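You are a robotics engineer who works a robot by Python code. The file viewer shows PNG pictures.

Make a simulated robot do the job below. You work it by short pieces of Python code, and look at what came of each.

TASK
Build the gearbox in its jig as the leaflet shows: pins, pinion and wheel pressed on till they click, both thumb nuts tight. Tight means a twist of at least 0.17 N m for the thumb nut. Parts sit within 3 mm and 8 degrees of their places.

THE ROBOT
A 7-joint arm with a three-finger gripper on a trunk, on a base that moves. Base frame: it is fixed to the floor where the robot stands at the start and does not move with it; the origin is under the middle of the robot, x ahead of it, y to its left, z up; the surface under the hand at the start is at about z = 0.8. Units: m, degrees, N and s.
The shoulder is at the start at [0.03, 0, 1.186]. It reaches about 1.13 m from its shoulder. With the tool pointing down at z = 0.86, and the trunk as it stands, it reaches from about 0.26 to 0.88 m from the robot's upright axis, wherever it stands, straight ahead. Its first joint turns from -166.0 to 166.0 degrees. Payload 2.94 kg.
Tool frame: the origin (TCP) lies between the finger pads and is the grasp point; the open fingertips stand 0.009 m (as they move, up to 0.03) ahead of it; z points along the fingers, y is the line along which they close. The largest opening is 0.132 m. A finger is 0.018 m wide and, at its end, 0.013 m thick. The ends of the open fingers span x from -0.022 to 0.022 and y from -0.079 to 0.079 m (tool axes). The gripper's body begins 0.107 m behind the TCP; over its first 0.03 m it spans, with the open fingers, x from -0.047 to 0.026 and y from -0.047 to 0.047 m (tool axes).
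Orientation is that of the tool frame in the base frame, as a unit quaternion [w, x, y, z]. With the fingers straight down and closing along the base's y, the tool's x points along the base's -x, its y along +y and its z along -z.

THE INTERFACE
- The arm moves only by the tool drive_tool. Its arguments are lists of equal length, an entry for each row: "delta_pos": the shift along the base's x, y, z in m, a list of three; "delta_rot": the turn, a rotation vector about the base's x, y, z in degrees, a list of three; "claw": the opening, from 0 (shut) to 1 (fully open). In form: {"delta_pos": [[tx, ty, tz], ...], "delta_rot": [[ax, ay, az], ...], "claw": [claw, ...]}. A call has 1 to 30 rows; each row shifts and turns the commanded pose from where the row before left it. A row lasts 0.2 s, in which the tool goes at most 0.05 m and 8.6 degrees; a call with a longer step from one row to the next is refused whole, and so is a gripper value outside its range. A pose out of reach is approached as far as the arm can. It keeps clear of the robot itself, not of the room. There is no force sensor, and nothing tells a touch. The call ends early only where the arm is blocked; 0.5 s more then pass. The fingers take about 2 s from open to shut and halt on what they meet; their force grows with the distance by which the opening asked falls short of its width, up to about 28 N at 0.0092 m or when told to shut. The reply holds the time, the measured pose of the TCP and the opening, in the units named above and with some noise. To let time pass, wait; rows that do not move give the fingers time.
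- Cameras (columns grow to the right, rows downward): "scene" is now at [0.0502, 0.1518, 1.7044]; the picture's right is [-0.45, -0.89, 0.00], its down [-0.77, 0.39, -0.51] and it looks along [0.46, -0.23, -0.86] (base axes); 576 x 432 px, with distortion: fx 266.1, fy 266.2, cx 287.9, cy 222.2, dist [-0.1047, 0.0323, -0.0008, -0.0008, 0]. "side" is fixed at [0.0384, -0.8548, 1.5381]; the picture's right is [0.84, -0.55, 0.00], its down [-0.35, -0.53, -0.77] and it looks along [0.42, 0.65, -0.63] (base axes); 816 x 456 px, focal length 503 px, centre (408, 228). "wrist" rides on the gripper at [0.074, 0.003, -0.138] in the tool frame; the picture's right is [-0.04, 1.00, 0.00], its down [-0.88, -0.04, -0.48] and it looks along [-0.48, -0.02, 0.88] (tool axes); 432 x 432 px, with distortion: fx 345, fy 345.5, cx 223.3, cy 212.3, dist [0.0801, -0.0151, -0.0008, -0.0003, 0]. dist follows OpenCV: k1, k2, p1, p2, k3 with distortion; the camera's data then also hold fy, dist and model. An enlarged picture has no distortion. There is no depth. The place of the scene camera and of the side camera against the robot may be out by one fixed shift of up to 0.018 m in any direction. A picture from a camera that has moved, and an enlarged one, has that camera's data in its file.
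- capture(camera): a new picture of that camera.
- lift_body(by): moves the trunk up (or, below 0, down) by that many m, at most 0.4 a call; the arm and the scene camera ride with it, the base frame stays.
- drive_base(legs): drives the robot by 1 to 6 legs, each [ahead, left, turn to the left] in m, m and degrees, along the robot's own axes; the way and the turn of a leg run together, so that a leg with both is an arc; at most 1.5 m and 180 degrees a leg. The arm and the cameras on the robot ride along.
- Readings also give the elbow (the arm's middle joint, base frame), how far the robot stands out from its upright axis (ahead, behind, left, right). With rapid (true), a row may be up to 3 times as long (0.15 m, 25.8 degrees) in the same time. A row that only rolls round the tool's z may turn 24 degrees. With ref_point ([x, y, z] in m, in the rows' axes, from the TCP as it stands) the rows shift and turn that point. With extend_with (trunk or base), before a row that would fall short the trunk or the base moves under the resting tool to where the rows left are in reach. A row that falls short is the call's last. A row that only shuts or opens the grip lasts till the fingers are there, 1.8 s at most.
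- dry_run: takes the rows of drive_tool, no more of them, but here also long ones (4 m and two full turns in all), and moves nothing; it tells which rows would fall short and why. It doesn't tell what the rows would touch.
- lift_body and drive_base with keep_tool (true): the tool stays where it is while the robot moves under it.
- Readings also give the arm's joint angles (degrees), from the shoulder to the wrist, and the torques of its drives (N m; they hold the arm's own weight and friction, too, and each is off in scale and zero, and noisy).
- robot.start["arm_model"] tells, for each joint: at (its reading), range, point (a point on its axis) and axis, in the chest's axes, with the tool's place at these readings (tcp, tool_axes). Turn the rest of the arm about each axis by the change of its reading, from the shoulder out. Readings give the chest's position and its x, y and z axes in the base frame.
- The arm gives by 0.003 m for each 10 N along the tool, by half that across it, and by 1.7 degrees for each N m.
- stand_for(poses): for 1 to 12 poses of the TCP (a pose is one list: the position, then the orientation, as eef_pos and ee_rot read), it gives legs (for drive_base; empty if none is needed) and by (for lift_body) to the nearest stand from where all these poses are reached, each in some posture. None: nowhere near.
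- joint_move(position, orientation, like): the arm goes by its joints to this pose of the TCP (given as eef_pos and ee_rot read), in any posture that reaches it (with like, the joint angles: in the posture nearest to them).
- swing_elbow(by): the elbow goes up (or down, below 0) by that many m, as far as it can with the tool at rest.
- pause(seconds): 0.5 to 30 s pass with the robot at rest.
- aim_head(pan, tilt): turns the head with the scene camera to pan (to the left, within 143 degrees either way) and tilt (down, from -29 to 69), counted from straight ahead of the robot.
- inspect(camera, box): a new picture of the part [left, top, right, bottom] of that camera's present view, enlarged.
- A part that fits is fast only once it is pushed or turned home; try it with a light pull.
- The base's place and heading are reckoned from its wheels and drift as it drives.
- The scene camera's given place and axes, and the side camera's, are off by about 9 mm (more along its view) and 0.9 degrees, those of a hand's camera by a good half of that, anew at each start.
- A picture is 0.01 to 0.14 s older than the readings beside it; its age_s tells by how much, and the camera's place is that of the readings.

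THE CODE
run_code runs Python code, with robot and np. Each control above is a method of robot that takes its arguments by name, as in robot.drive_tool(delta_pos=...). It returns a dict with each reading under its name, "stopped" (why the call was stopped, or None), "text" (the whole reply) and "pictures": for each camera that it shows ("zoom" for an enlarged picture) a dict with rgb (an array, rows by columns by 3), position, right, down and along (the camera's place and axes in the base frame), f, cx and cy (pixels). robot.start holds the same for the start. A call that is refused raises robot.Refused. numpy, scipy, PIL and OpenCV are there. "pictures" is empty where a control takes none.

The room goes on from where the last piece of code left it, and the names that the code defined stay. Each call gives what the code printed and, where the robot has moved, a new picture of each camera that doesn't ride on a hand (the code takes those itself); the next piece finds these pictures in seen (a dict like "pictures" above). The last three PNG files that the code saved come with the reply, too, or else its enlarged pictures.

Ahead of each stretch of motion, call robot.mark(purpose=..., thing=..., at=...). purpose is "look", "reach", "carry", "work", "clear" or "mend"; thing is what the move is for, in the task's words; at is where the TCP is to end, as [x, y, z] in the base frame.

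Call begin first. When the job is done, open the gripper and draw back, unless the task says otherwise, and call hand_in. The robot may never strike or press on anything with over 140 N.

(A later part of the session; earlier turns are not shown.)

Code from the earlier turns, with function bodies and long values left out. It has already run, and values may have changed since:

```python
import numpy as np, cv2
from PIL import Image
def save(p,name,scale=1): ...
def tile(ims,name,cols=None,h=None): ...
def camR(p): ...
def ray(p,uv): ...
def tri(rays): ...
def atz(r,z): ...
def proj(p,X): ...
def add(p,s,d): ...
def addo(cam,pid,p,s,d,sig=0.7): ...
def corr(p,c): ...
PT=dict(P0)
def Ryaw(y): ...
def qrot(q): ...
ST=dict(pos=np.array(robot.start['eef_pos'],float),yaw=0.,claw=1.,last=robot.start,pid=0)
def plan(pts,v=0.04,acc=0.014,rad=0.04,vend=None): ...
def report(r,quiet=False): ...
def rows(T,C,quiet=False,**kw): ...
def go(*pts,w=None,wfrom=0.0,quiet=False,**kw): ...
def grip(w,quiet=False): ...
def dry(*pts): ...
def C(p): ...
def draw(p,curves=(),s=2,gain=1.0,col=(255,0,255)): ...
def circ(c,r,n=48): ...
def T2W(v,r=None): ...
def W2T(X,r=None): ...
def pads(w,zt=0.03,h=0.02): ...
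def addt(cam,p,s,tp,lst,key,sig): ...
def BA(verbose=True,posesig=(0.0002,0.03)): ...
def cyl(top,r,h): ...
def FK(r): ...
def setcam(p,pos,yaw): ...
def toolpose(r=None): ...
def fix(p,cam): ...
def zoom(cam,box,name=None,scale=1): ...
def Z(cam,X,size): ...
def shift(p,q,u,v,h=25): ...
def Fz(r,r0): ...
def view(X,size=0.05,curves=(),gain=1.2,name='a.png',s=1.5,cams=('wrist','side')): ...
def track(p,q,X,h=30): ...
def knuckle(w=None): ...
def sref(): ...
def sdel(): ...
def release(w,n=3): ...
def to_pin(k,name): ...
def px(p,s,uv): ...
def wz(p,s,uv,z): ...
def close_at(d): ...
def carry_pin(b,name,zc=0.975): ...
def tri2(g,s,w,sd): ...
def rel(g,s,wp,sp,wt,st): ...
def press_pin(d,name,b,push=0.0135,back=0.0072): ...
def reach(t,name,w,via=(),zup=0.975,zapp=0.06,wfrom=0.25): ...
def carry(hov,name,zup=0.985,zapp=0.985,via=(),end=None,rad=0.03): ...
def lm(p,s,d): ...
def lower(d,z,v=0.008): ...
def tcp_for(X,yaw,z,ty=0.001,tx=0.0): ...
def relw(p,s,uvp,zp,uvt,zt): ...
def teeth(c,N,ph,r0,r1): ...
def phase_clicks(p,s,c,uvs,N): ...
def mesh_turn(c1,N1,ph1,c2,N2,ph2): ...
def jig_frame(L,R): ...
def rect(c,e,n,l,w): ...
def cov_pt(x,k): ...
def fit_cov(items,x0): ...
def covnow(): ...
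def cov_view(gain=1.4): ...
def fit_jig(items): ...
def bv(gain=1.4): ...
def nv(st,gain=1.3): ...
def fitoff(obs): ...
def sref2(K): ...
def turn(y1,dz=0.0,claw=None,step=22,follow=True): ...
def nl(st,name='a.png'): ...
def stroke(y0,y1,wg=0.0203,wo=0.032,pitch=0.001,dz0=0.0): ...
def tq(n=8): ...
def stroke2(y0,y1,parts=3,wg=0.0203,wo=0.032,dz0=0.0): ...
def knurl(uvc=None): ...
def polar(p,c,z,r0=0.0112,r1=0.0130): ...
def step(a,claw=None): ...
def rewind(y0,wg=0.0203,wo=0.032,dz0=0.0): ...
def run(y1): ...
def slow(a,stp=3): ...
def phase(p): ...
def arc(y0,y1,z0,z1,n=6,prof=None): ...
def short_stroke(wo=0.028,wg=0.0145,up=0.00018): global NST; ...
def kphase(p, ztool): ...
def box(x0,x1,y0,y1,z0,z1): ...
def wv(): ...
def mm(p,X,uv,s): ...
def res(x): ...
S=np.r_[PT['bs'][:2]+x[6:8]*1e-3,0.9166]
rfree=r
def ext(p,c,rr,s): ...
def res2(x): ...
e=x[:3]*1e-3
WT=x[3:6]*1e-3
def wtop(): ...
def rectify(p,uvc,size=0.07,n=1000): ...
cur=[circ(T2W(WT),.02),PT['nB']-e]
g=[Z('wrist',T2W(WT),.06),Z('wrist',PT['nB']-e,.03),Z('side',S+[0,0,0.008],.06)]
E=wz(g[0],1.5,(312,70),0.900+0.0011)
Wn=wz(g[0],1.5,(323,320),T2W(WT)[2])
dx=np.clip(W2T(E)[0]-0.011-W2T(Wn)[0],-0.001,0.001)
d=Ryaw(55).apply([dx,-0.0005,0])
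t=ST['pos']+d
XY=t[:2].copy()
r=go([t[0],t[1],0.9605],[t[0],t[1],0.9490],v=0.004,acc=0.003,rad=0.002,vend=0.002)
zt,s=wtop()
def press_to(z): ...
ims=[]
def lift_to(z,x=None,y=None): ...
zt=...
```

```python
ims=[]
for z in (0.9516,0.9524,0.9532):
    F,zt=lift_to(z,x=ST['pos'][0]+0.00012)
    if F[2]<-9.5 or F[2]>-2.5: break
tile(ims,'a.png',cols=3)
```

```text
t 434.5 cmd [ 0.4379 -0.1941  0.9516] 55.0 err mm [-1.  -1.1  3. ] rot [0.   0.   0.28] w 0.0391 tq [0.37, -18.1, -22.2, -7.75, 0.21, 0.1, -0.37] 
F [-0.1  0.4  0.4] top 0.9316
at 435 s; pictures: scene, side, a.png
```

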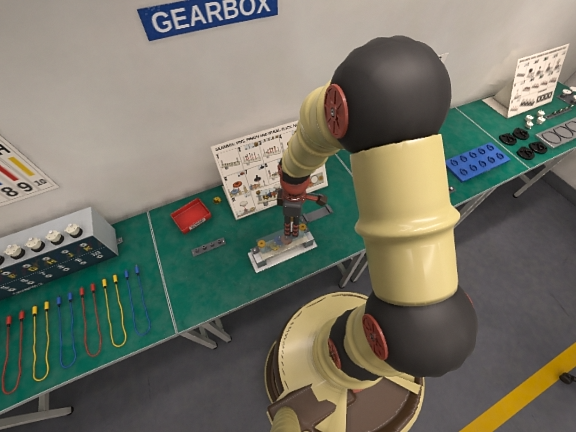

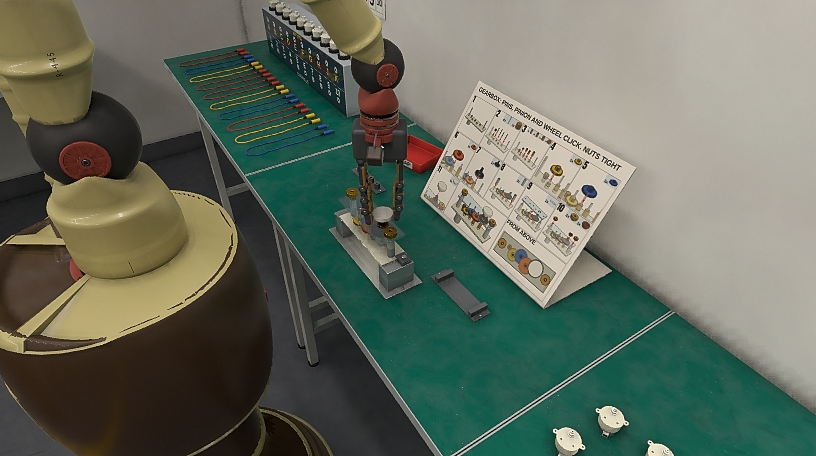

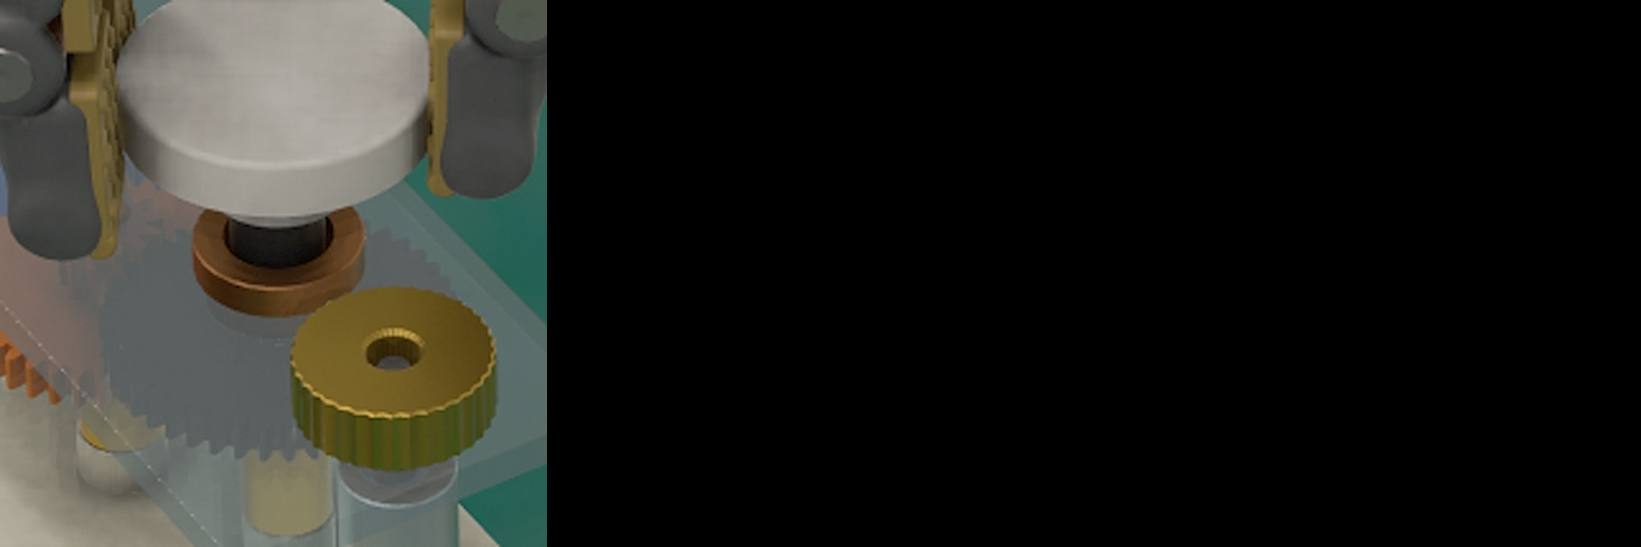

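```python
robot.mark(purpose='mend',thing='wheel',at=[0.4379,-0.1941,0.9395])
r=go([0.4379,-0.1941,0.9605],v=0.006,acc=0.004,vend=0.004);zt,s=wtop();print('F',Fz(r,rfree),'top',round(zt,4))
g=[Z('wrist',T2W(WT),.06),Z('side',S+[0,0,0.008],.06)]
tile([draw(g[0],[circ(T2W(WT),.02)],s=2,gain=1.4),draw(g[1],[circ(S,.006)],s=2,gain=1.4)],'a.png')
```

```text
t 435.4 cmd [ 0.4379 -0.1941  0.9605] 55.0 err mm [-2.5 -0.5  3.1] rot [0.   0.   0.28] w 0.0391 tq [-0.35, -16.92, -22.35, -7.96, 0.08, 0.25, -0.27] 
F [ 0.1 -0.2  0.9] top 0.9404
at 435 s; pictures: scene, side, a.png
```

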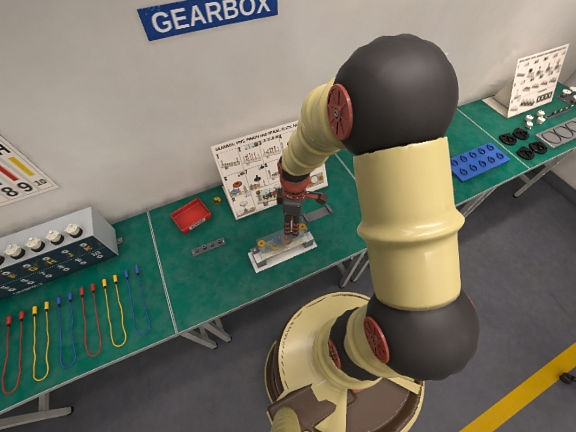

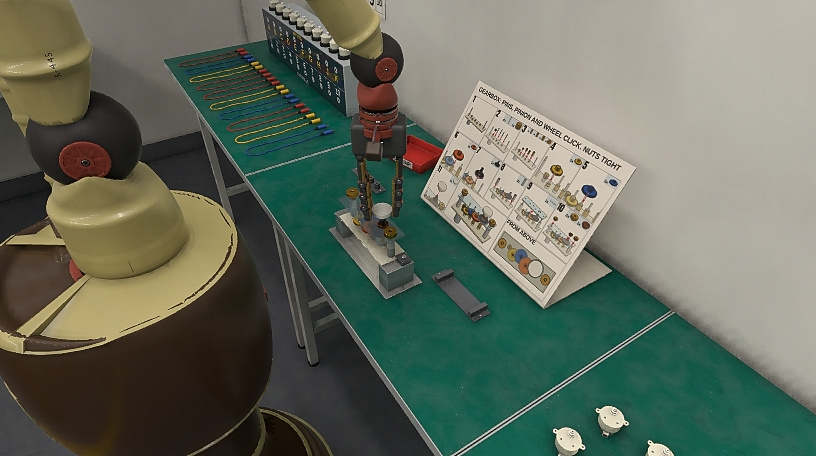

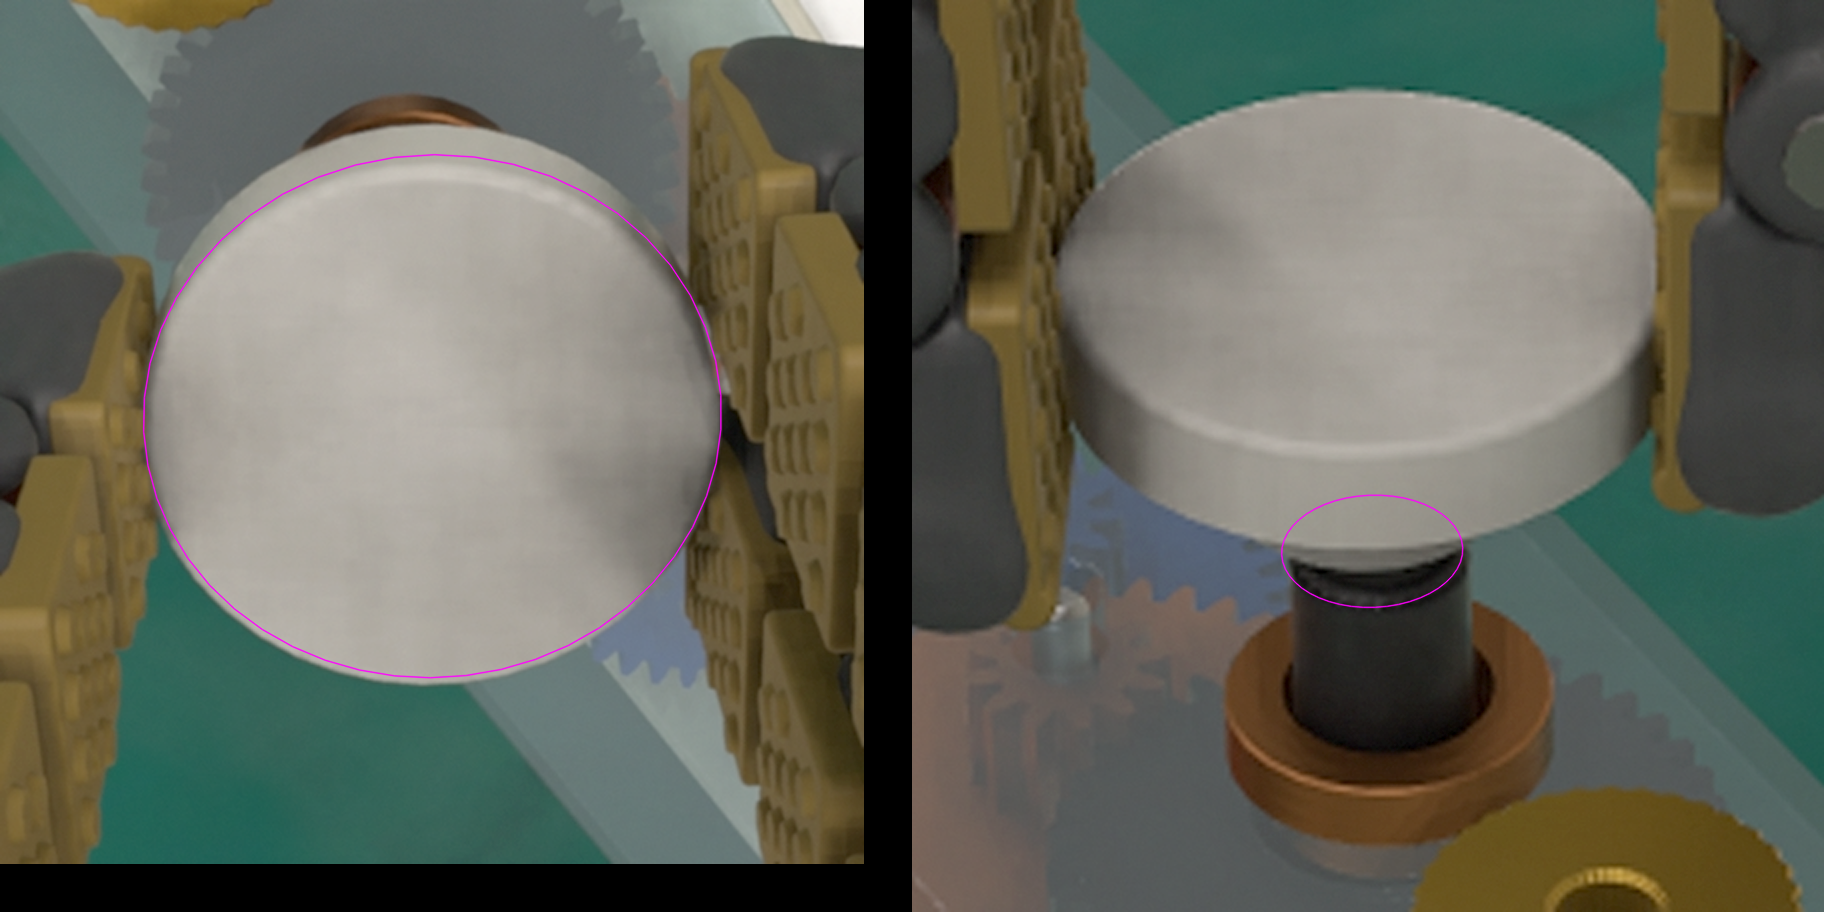

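```python
XY=ST['pos'][:2]+Ryaw(55).apply([0,-0.0005,0])[:2]
robot.mark(purpose='work',thing='wheel',at=[XY[0],XY[1],0.9392])
r=go([XY[0],XY[1],0.958],[XY[0],XY[1],0.9462],[XY[0]-0.0014,XY[1]+0.0002,0.9392],v=0.004,acc=0.003,rad=0.002,vend=0.002);zt,s=wtop();F=Fz(r,rfree);print('F',F,'top',round(zt,4))
ims=[draw(Z('side',S+[0,0,-0.018],.07),[],s=1.2,gain=1.5)]
if zt<0.9266 and F[2]>14:
    F,zt=lift_to(0.9492,XY[0]-0.0002,XY[1])
    if F[2]>-1.5: F,zt=lift_to(0.9500)
tile(ims,'a.png',cols=3)
```

```text
t 437.0 cmd [ 0.4369 -0.1942  0.9392] 55.0 err mm [-0.1 -0.1  9.3] rot [ 0.11 -0.2   0.18] w 0.0391 tq [-0.67, -10.13, -14.33, -4.34, 0.14, -0.22, -0.26] 
F [-1.8 -0.6 20.3] top 0.9261
t 438.2 cmd [ 0.4381 -0.1944  0.9492] 55.0 err mm [-2.9  0.1  1. ] rot [ 0.21 -0.15  0.18] w 0.0391 tq [0.13, -17.21, -22.26, -7.53, 0.16, 0.14, -0.31] 
F [-0.1  0.2  1.3] top 0.9289
t 439.1 cmd [ 0.4381 -0.1944  0.95  ] 55.0 err mm [-1.4 -0.4  1.5] rot [ 0.21 -0.15  0.18] w 0.0391 tq [-0.58, -19.0, -22.51, -7.86, 0.18, 0.14, -0.32] 
F [-0.1 -0.8 -1.2] top 0.9297
at 439 s; pictures: scene, side, a.png
```

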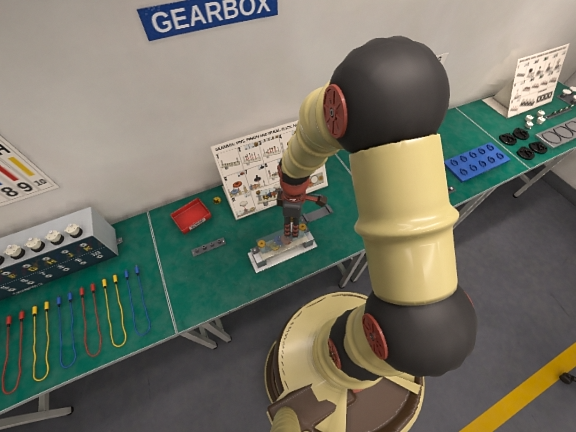

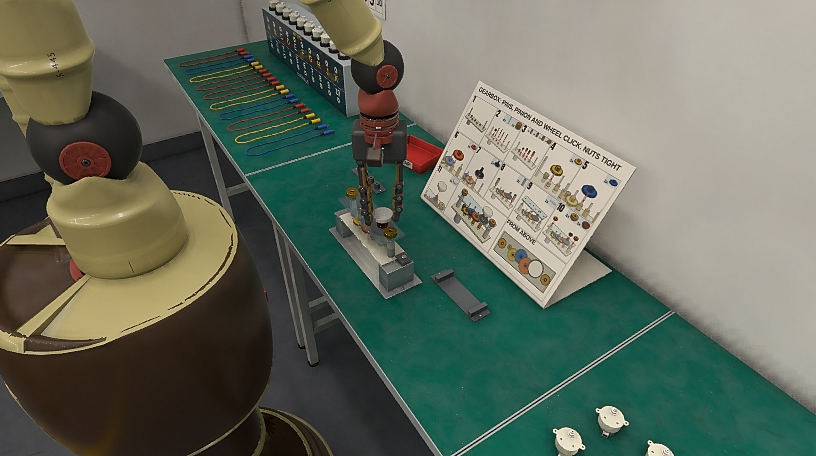

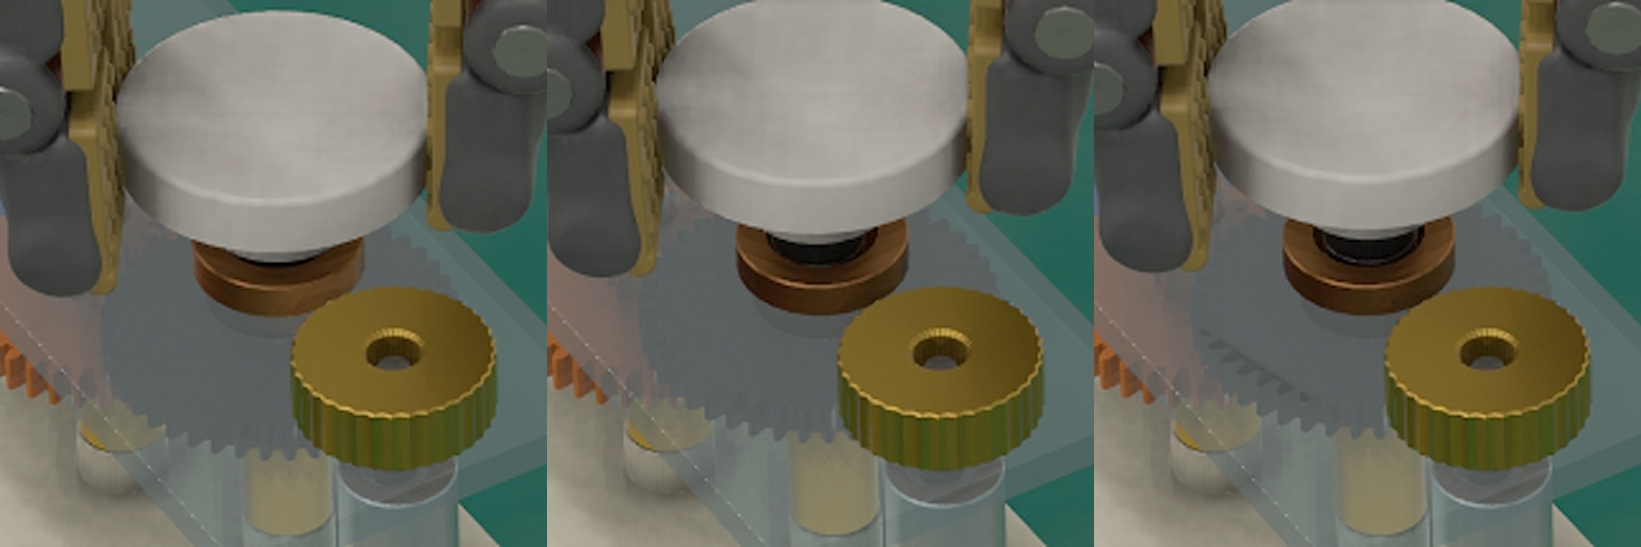

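```python
p0=ST['pos'].copy()
r=go([p0[0],p0[1],0.9450],v=0.004,acc=0.003,vend=0.002);zt,s0=wtop();print('F',Fz(r,rfree),'top',round(zt,4))
release(0.048)
zt,s0=wtop();print('top, let go',round(zt,4))
Wc=T2W([-0.0008,0.0002,0]);CX=Wc[:2].copy()
robot.mark(purpose='work',thing='wheel',at=[CX[0],CX[1],0.942])
r=go([p0[0],p0[1],0.957],[CX[0],CX[1],0.9625],v=0.012,acc=0.008,rad=0.003,vend=0.006)
r=grip(0.0);rfree3=r
g=[Z('wrist',T2W([0,0,0.03]),.06),Z('side',S+[0,0,0.010],.07)]
tile([draw(g[0],[],s=1.7,gain=1.4),draw(g[1],[],s=1.7,gain=1.4)],'a.png')
```

```text
t 440.1 cmd [ 0.4381 -0.1944  0.945 ] 55.0 err mm [-1.1  0.2  2.9] rot [ 0.31 -0.1   0.18] w 0.0391 tq [-0.18, -16.99, -20.44, -6.62, -0.01, -0.02, -0.28] 
F [-0.4  0.4  4.4] top 0.9261
top, let go 0.926
t 442.2 cmd [ 0.4384 -0.1936  0.9625] 55.0 err mm [-0.3 -0.4  1.7] rot [ 0.15 -0.05  0.18] w 0.0476 tq [-0.31, -17.72, -22.15, -7.7, 0.24, 0.3, -0.34] 
t 443.4 cmd [ 0.4384 -0.1936  0.9625] 55.0 err mm [-1.9  0.8  1.6] rot [0.1  0.05 0.13] w 0.0002 tq [0.14, -17.67, -22.28, -7.84, 0.12, 0.18, -0.35]
at 443 s; pictures: scene, side, a.png
```

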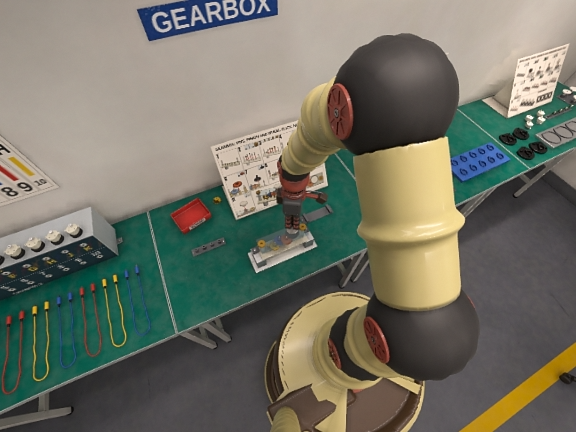

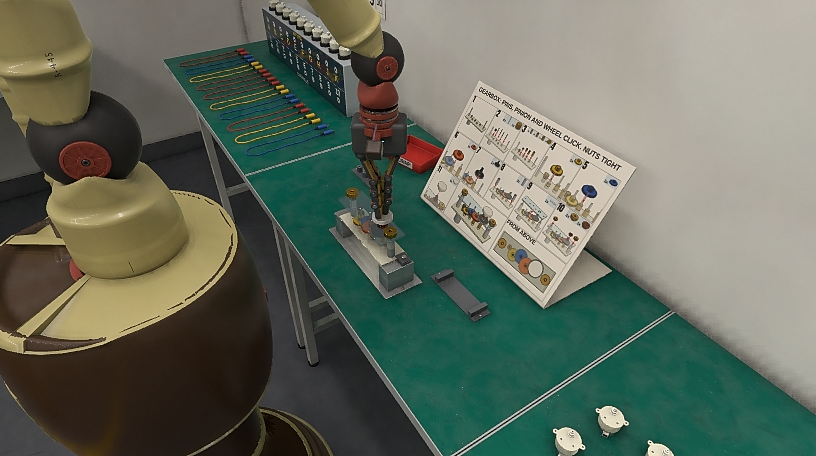

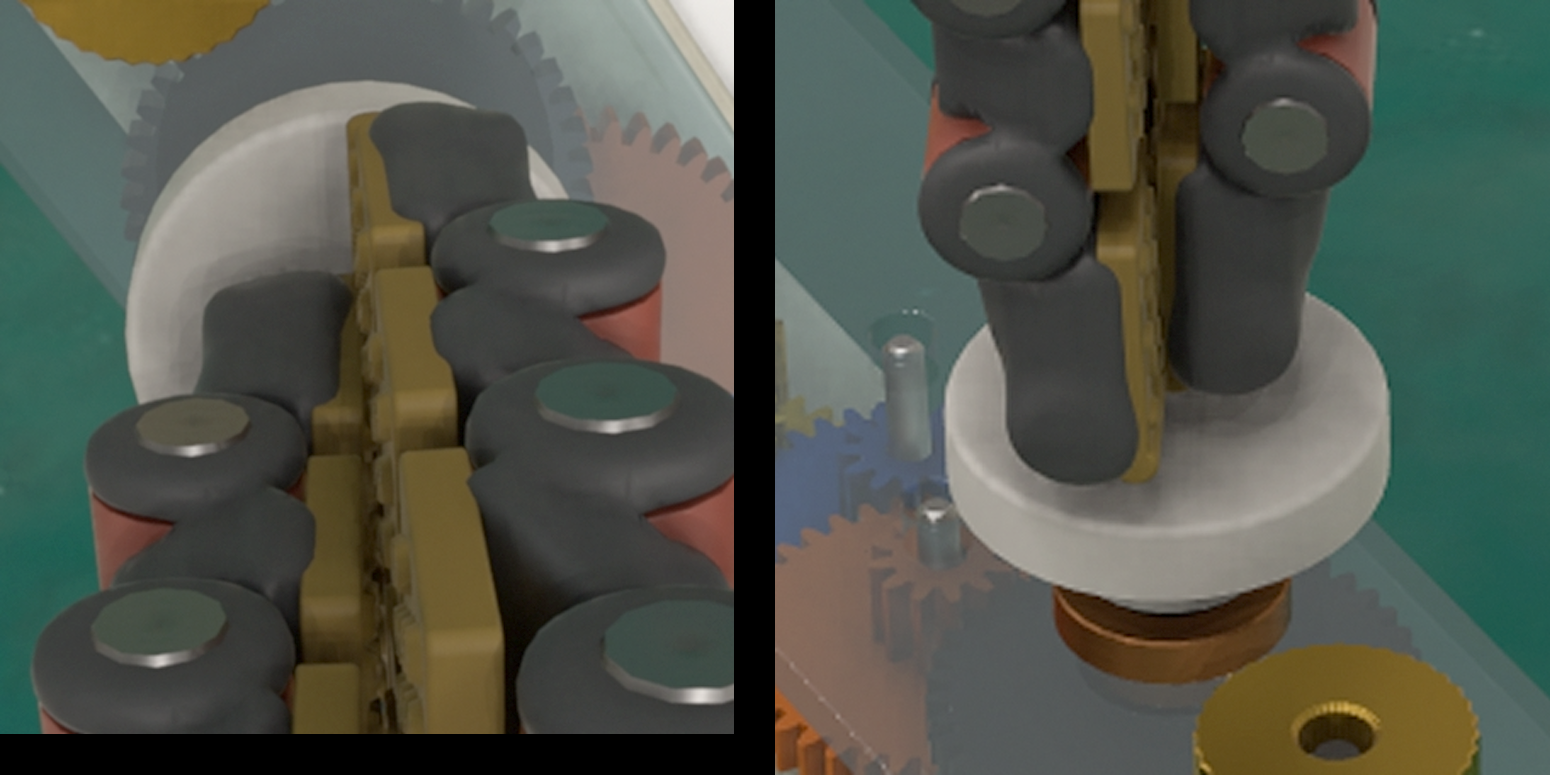

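```python
def wlow():
    s=Z('side',S+[0,0,0.002],.05);im=s['rgb'].astype(float);u=proj(C(s),S+[0,0,0.0]);c=int(u[0])-60
    col=cv2.GaussianBlur(im[:,c-3:c+4,2].mean(1)[:,None],(1,0),1.0)[:,0];gr=-np.gradient(col);y=250+int(np.argmax(gr[250:400]))
    y=y+0.5*(gr[y-1]-gr[y+1])/(gr[y-1]-2*gr[y]+gr[y+1]);return y/(456/50)/0.78,s
y0,s=wlow();ims=[draw(s,[],s=1.1,gain=1.4)]
F=np.zeros(3);z=0.952;zc=0.9565
for i in range(4):
    ov=max(0,zc-z);r=go([CX[0]-0.2*ov,CX[1]+0.03*ov,z],v=0.004,acc=0.003,vend=0.003);F=Fz(r,rfree3);y,s=wlow();print('F',F,'wheel sank mm',round(y-y0,2));ims.append(draw(s,[],s=1.1,gain=1.4))
    if F[2]>44 or np.hypot(F[0],F[1])>11: break
    z-=min(0.0065,(52-F[2])*0.00034)
tile(ims,'a.png',cols=3)
```

```text
t 444.4 cmd [ 0.4375 -0.1935  0.952 ] 55.0 err mm [-0.4  0.2  5.1] rot [0.   0.   0.18] w 0.0002 tq [-0.54, -13.78, -18.3, -6.08, 0.18, -0.05, -0.27] 
F [-1.1 -1.  10.1] wheel sank mm 0.3
t 445.1 cmd [ 0.4362 -0.1933  0.9455] 55.0 err mm [ 0.9 -0.2 11.5] rot [ 0.05 -0.1   0.18] w 0.0002 tq [-0.09, -9.5, -12.3, -3.22, 0.01, -0.33, -0.28] 
F [-1.9  0.3 23.3] wheel sank mm 0.34
t 445.8 cmd [ 0.4349 -0.1931  0.939 ] 55.0 err mm [ 2.3 -0.3 17.9] rot [-0.05 -0.15  0.18] w 0.0002 tq [-0.05, -3.34, -6.29, -1.05, 0.13, -0.83, -0.32] 
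F [-4.1  0.3 39.1] wheel sank mm 0.27
t 446.6 cmd [ 0.434  -0.193   0.9346] 55.0 err mm [ 2.9 -0.3 22.2] rot [-0.09 -0.57  0.18] w 0.0002 tq [-0.21, 1.16, -1.43, 1.84, 0.21, -0.58, -0.39] 
F [-3.5 -0.3 49.6] wheel sank mm 0.57
at 447 s; pictures: scene, side, a.png
```

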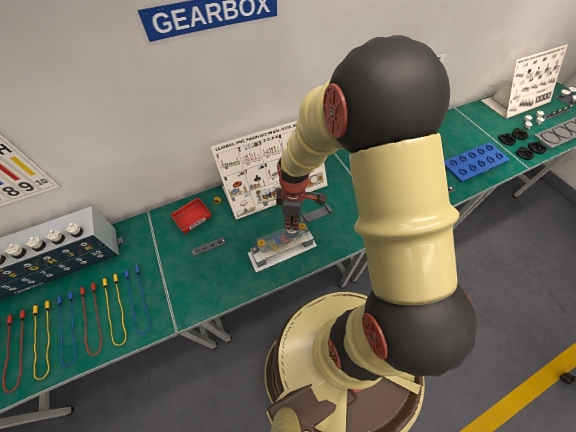

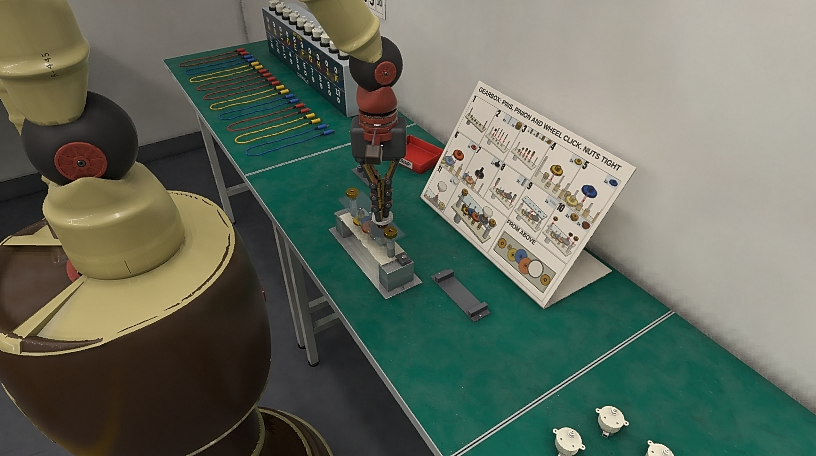

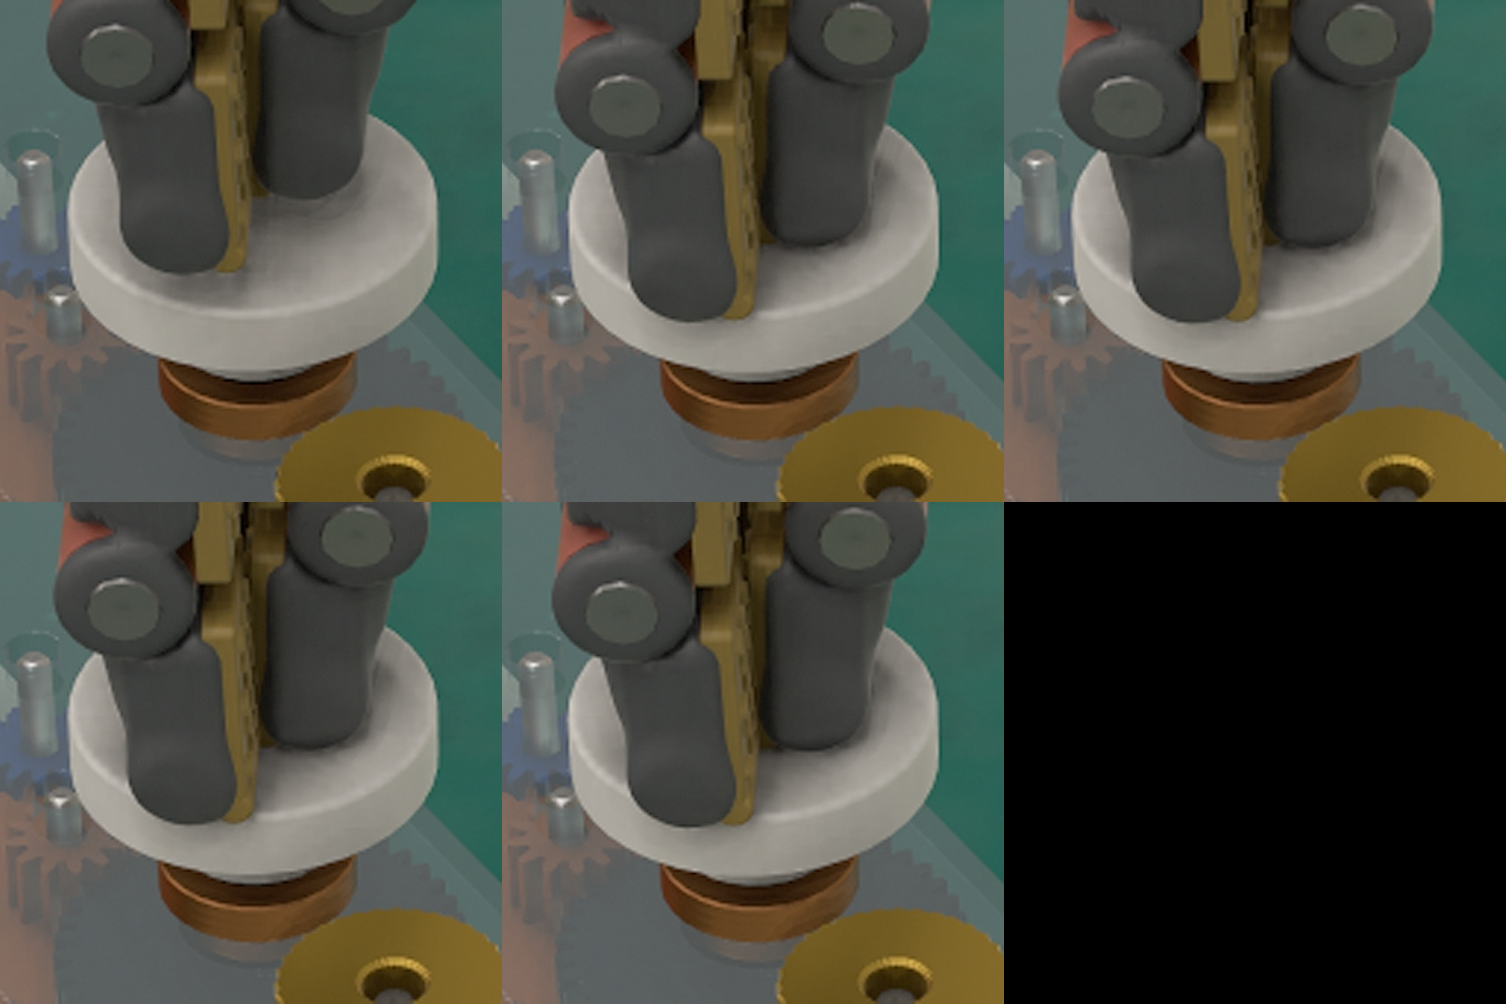

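```python
robot.mark(purpose='work',thing='wheel',at=[0.4381,-0.1943,0.9475])
r=go([CX[0],CX[1],0.9565],[0.4381,-0.1941,0.961],v=0.008,acc=0.006,rad=0.002,vend=0.006)
r=grip(0.050)
r=go([0.4381,-0.1941,0.9465],v=0.01,acc=0.008,vend=0.004)
zt,s=wtop();print('top, let go',round(zt,4))
g=[Z('wrist',T2W([0,0,0.02]),.06),s]
tile([draw(g[0],[circ(T2W([0,0.0002,0.0195]),.02)],s=1.7,gain=1.4),draw(g[1],[],s=1.7,gain=1.4)],'a.png')
```

```text
t 448.0 cmd [ 0.4381 -0.1941  0.961 ] 55.0 err mm [-2.3 -0.7  3. ] rot [0.   0.   0.18] w 0.0002 tq [-0.15, -18.15, -22.3, -7.5, -0.01, 0.3, -0.31] 
t 449.4 cmd [ 0.4381 -0.1941  0.961 ] 55.0 err mm [-2.  -0.6  3. ] rot [-0.05 -0.15  0.18] w 0.0498 tq [-0.15, -17.91, -22.23, -7.65, 0.06, 0.15, -0.3] 
t 450.7 cmd [ 0.4381 -0.1941  0.9465] 55.0 err mm [-1.9 -1.8  1.9] rot [-0.05 -0.15  0.18] w 0.0498 tq [-0.07, -17.91, -22.21, -7.27, 0.1, 0.2, -0.27] 
top, let go 0.9259
at 451 s; pictures: scene, side, a.png
```

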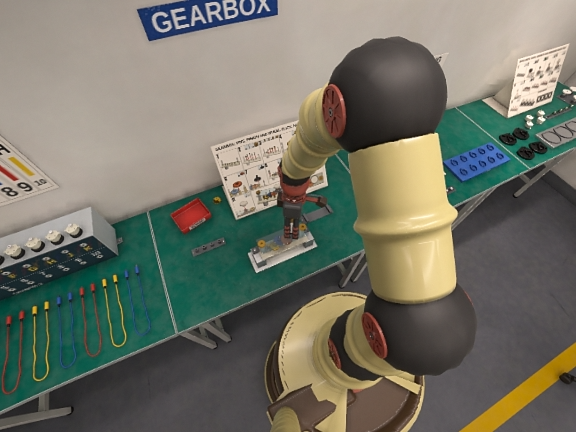

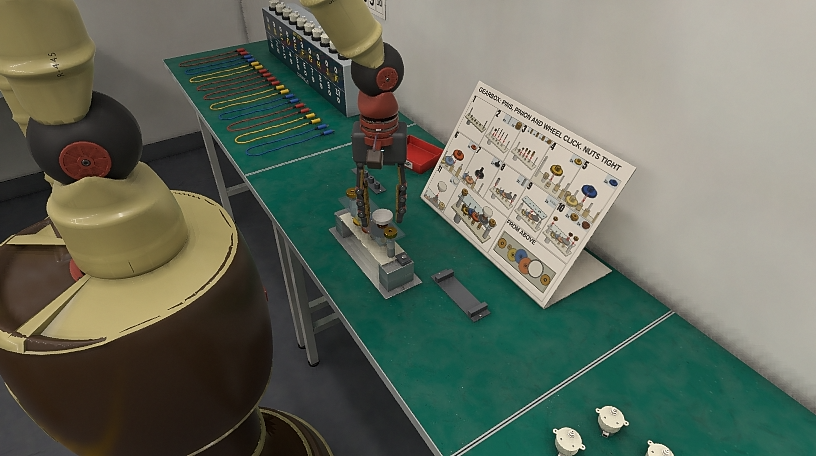

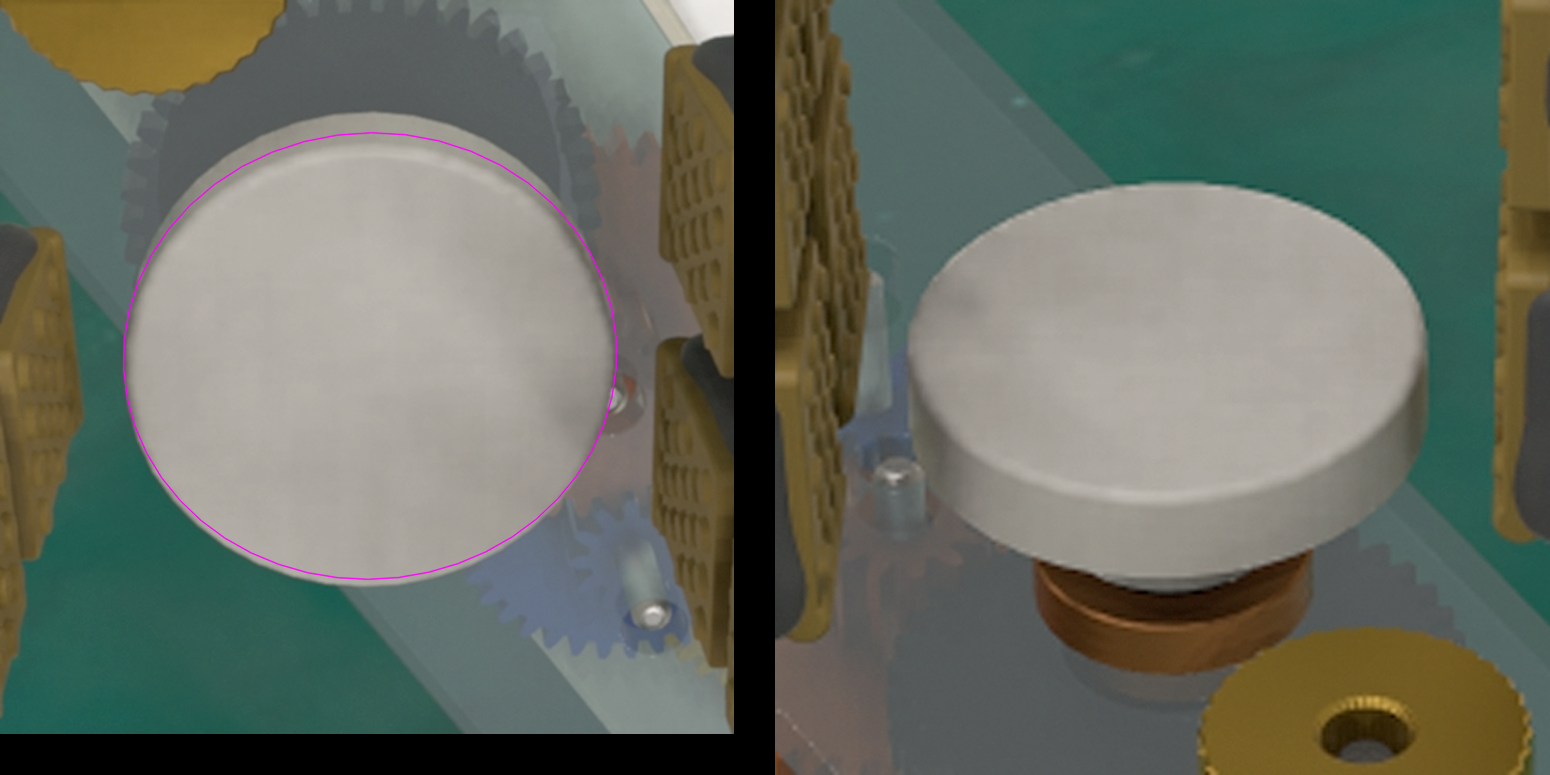

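```python
r=close_at(Ryaw(55).apply([-0.0004,0,0]));rg=r;print(Fz(r,rfree))
ims=[];z=ST['pos'][2]+0.0036
for i in range(6):
    F,zt=lift_to(z,x=ST['pos'][0]+(0.0001 if i else 0))
    if F[2]<-7.5 or zt>0.9308: break
    z+=0.0007
tile(ims,'a.png',cols=3)
```

```text
t 452.1 cmd [ 0.4383 -0.1938  0.9465] 55.0 err mm [-1.8 -1.8  2.1] rot [-0.1  -0.05  0.18] w 0.0391 tq [0.1, -17.49, -21.29, -6.7, 0.09, 0.37, -0.29] 
[0.9 0.3 1.5]
t 453.0 cmd [ 0.4383 -0.1938  0.9501] 55.0 err mm [-1.9 -1.3  1.1] rot [-0.1  -0.05  0.18] w 0.0391 tq [0.56, -17.7, -22.65, -7.49, 0.19, 0.32, -0.36] 
F [ 0.7  0.6 -0.3] top 0.9292
t 453.3 cmd [ 0.4384 -0.1938  0.9508] 55.0 err mm [-1.9 -1.4  0.3] rot [-0.1  -0.05  0.18] w 0.0391 tq [0.19, -17.49, -22.25, -7.63, 0.13, 0.26, -0.26] 
F [0.4 0.3 0.5] top 0.9294
t 453.7 cmd [ 0.4385 -0.1938  0.9515] 55.0 err mm [-1.7 -1.7 -0.1] rot [-0.05  0.1   0.18] w 0.0391 tq [0.41, -19.94, -23.95, -8.12, 0.07, 0.31, -0.28] 
F [ 0.9  0.8 -4.4] top 0.9297
t 454.1 cmd [ 0.4386 -0.1938  0.9522] 55.0 err mm [-1.8 -1.6 -0.8] rot [-0.1  -0.05  0.18] w 0.0391 tq [-0.71, -19.99, -23.87, -8.51, 0.37, 0.21, -0.36] 
F [ 0.  -1.7 -4.2] top 0.9298
t 454.7 cmd [ 0.4387 -0.1938  0.9529] 55.0 err mm [-2.8 -1.3  3.1] rot [-0.1  -0.05  0.18] w 0.0391 tq [-0.25, -17.39, -21.59, -7.99, 0.03, 0.29, -0.3] 
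F [0.3 0.1 0.9] top 0.933
at 455 s; pictures: scene, side, a.png
```

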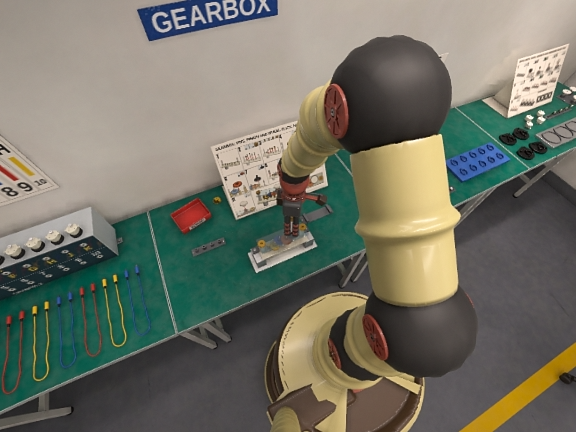

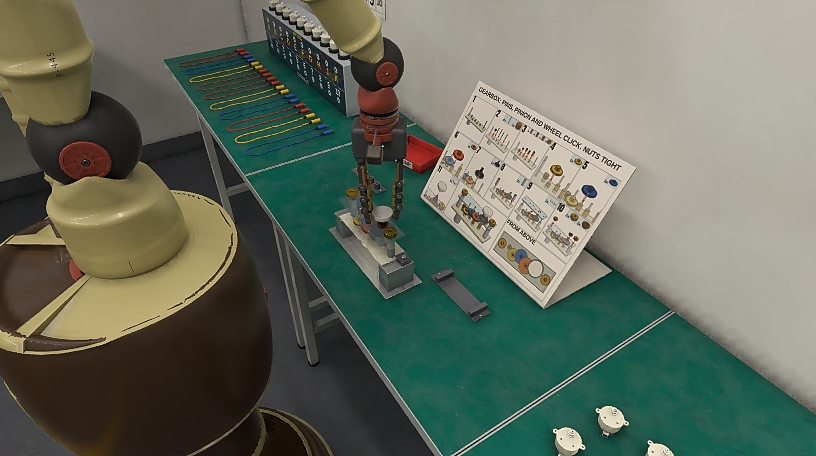

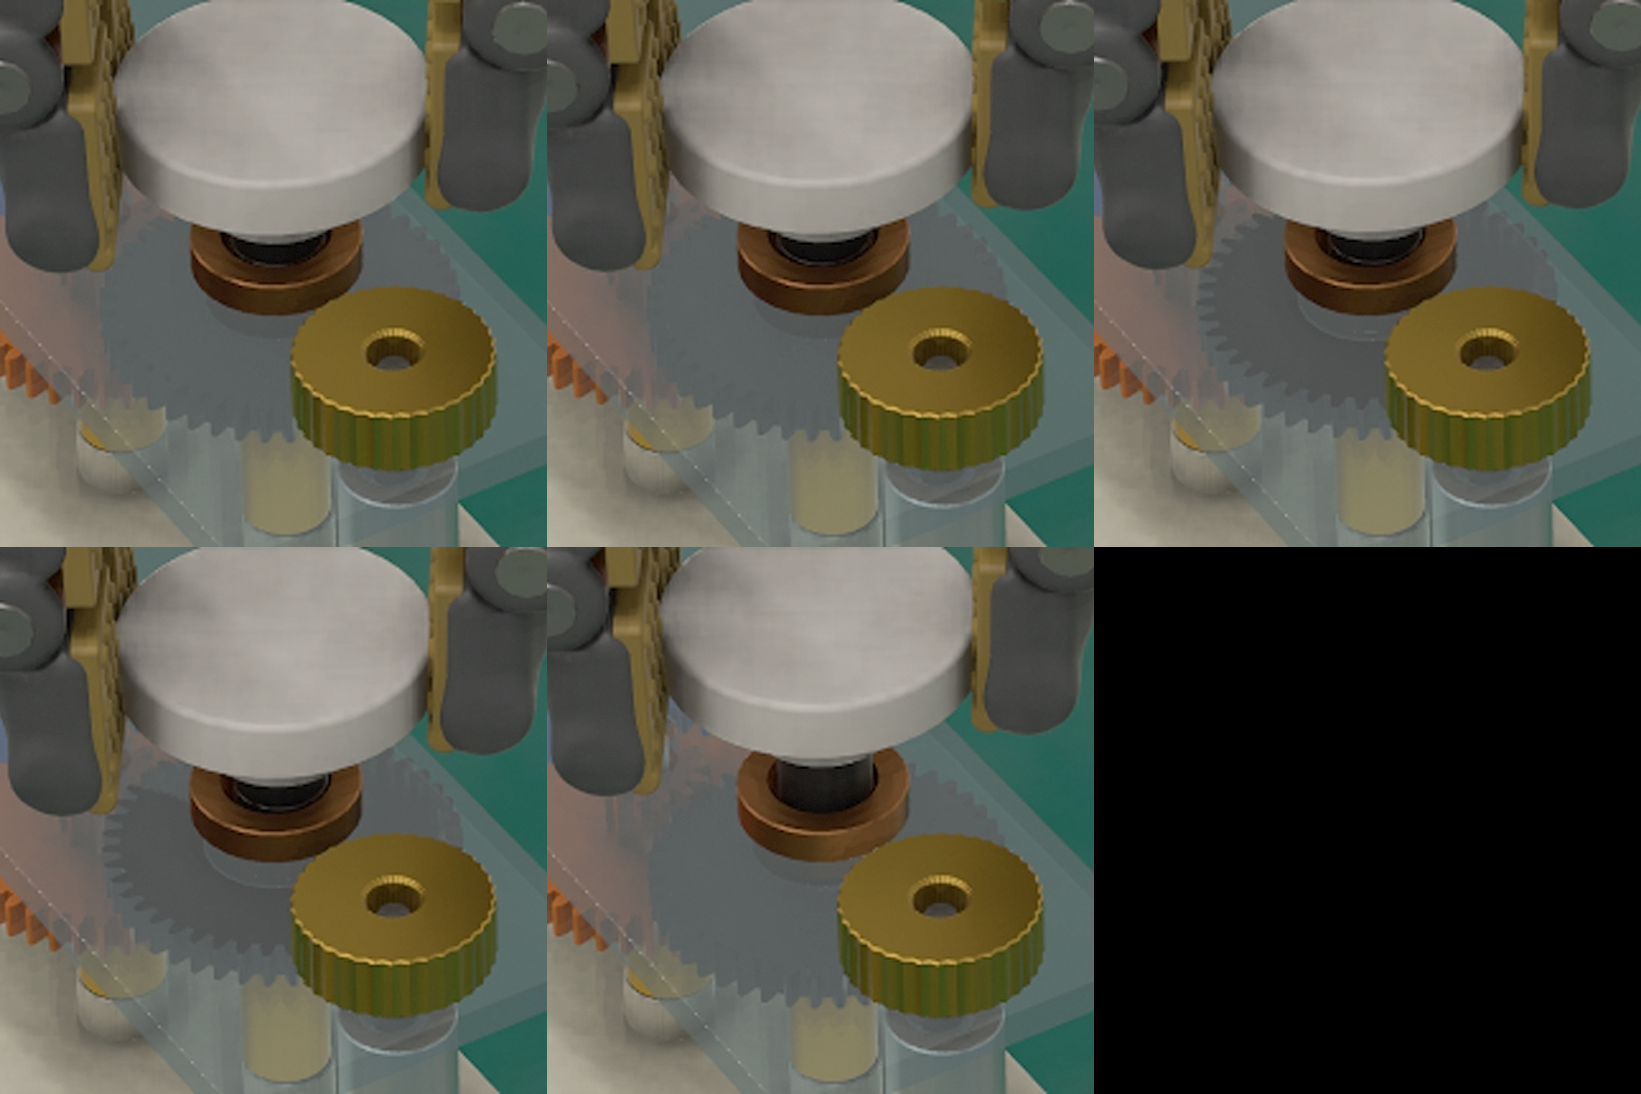

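```python
robot.mark(purpose='mend',thing='wheel',at=[0.4385,-0.1941,0.9395])
r=go([0.4386,-0.1941,0.9605],v=0.006,acc=0.004,vend=0.004);zt,s=wtop();print('F',Fz(r,rfree),'top',round(zt,4))
g=[Z('wrist',T2W(WT),.06),Z('side',S+[0,0,0.008],.06)]
tile([draw(g[0],[circ(T2W(WT),.02)],s=2,gain=1.4),draw(g[1],[circ(S,.006)],s=2,gain=1.4)],'a.png')
```

```text
t 456.1 cmd [ 0.4386 -0.1941  0.9605] 55.0 err mm [-1.7 -1.6  2.4] rot [-0.05  0.1   0.18] w 0.0391 tq [-0.16, -17.42, -22.43, -8.32, 0.06, 0.19, -0.24] 
F [-0.1  0.1  0.3] top 0.9407
at 456 s; pictures: scene, side, a.png
```

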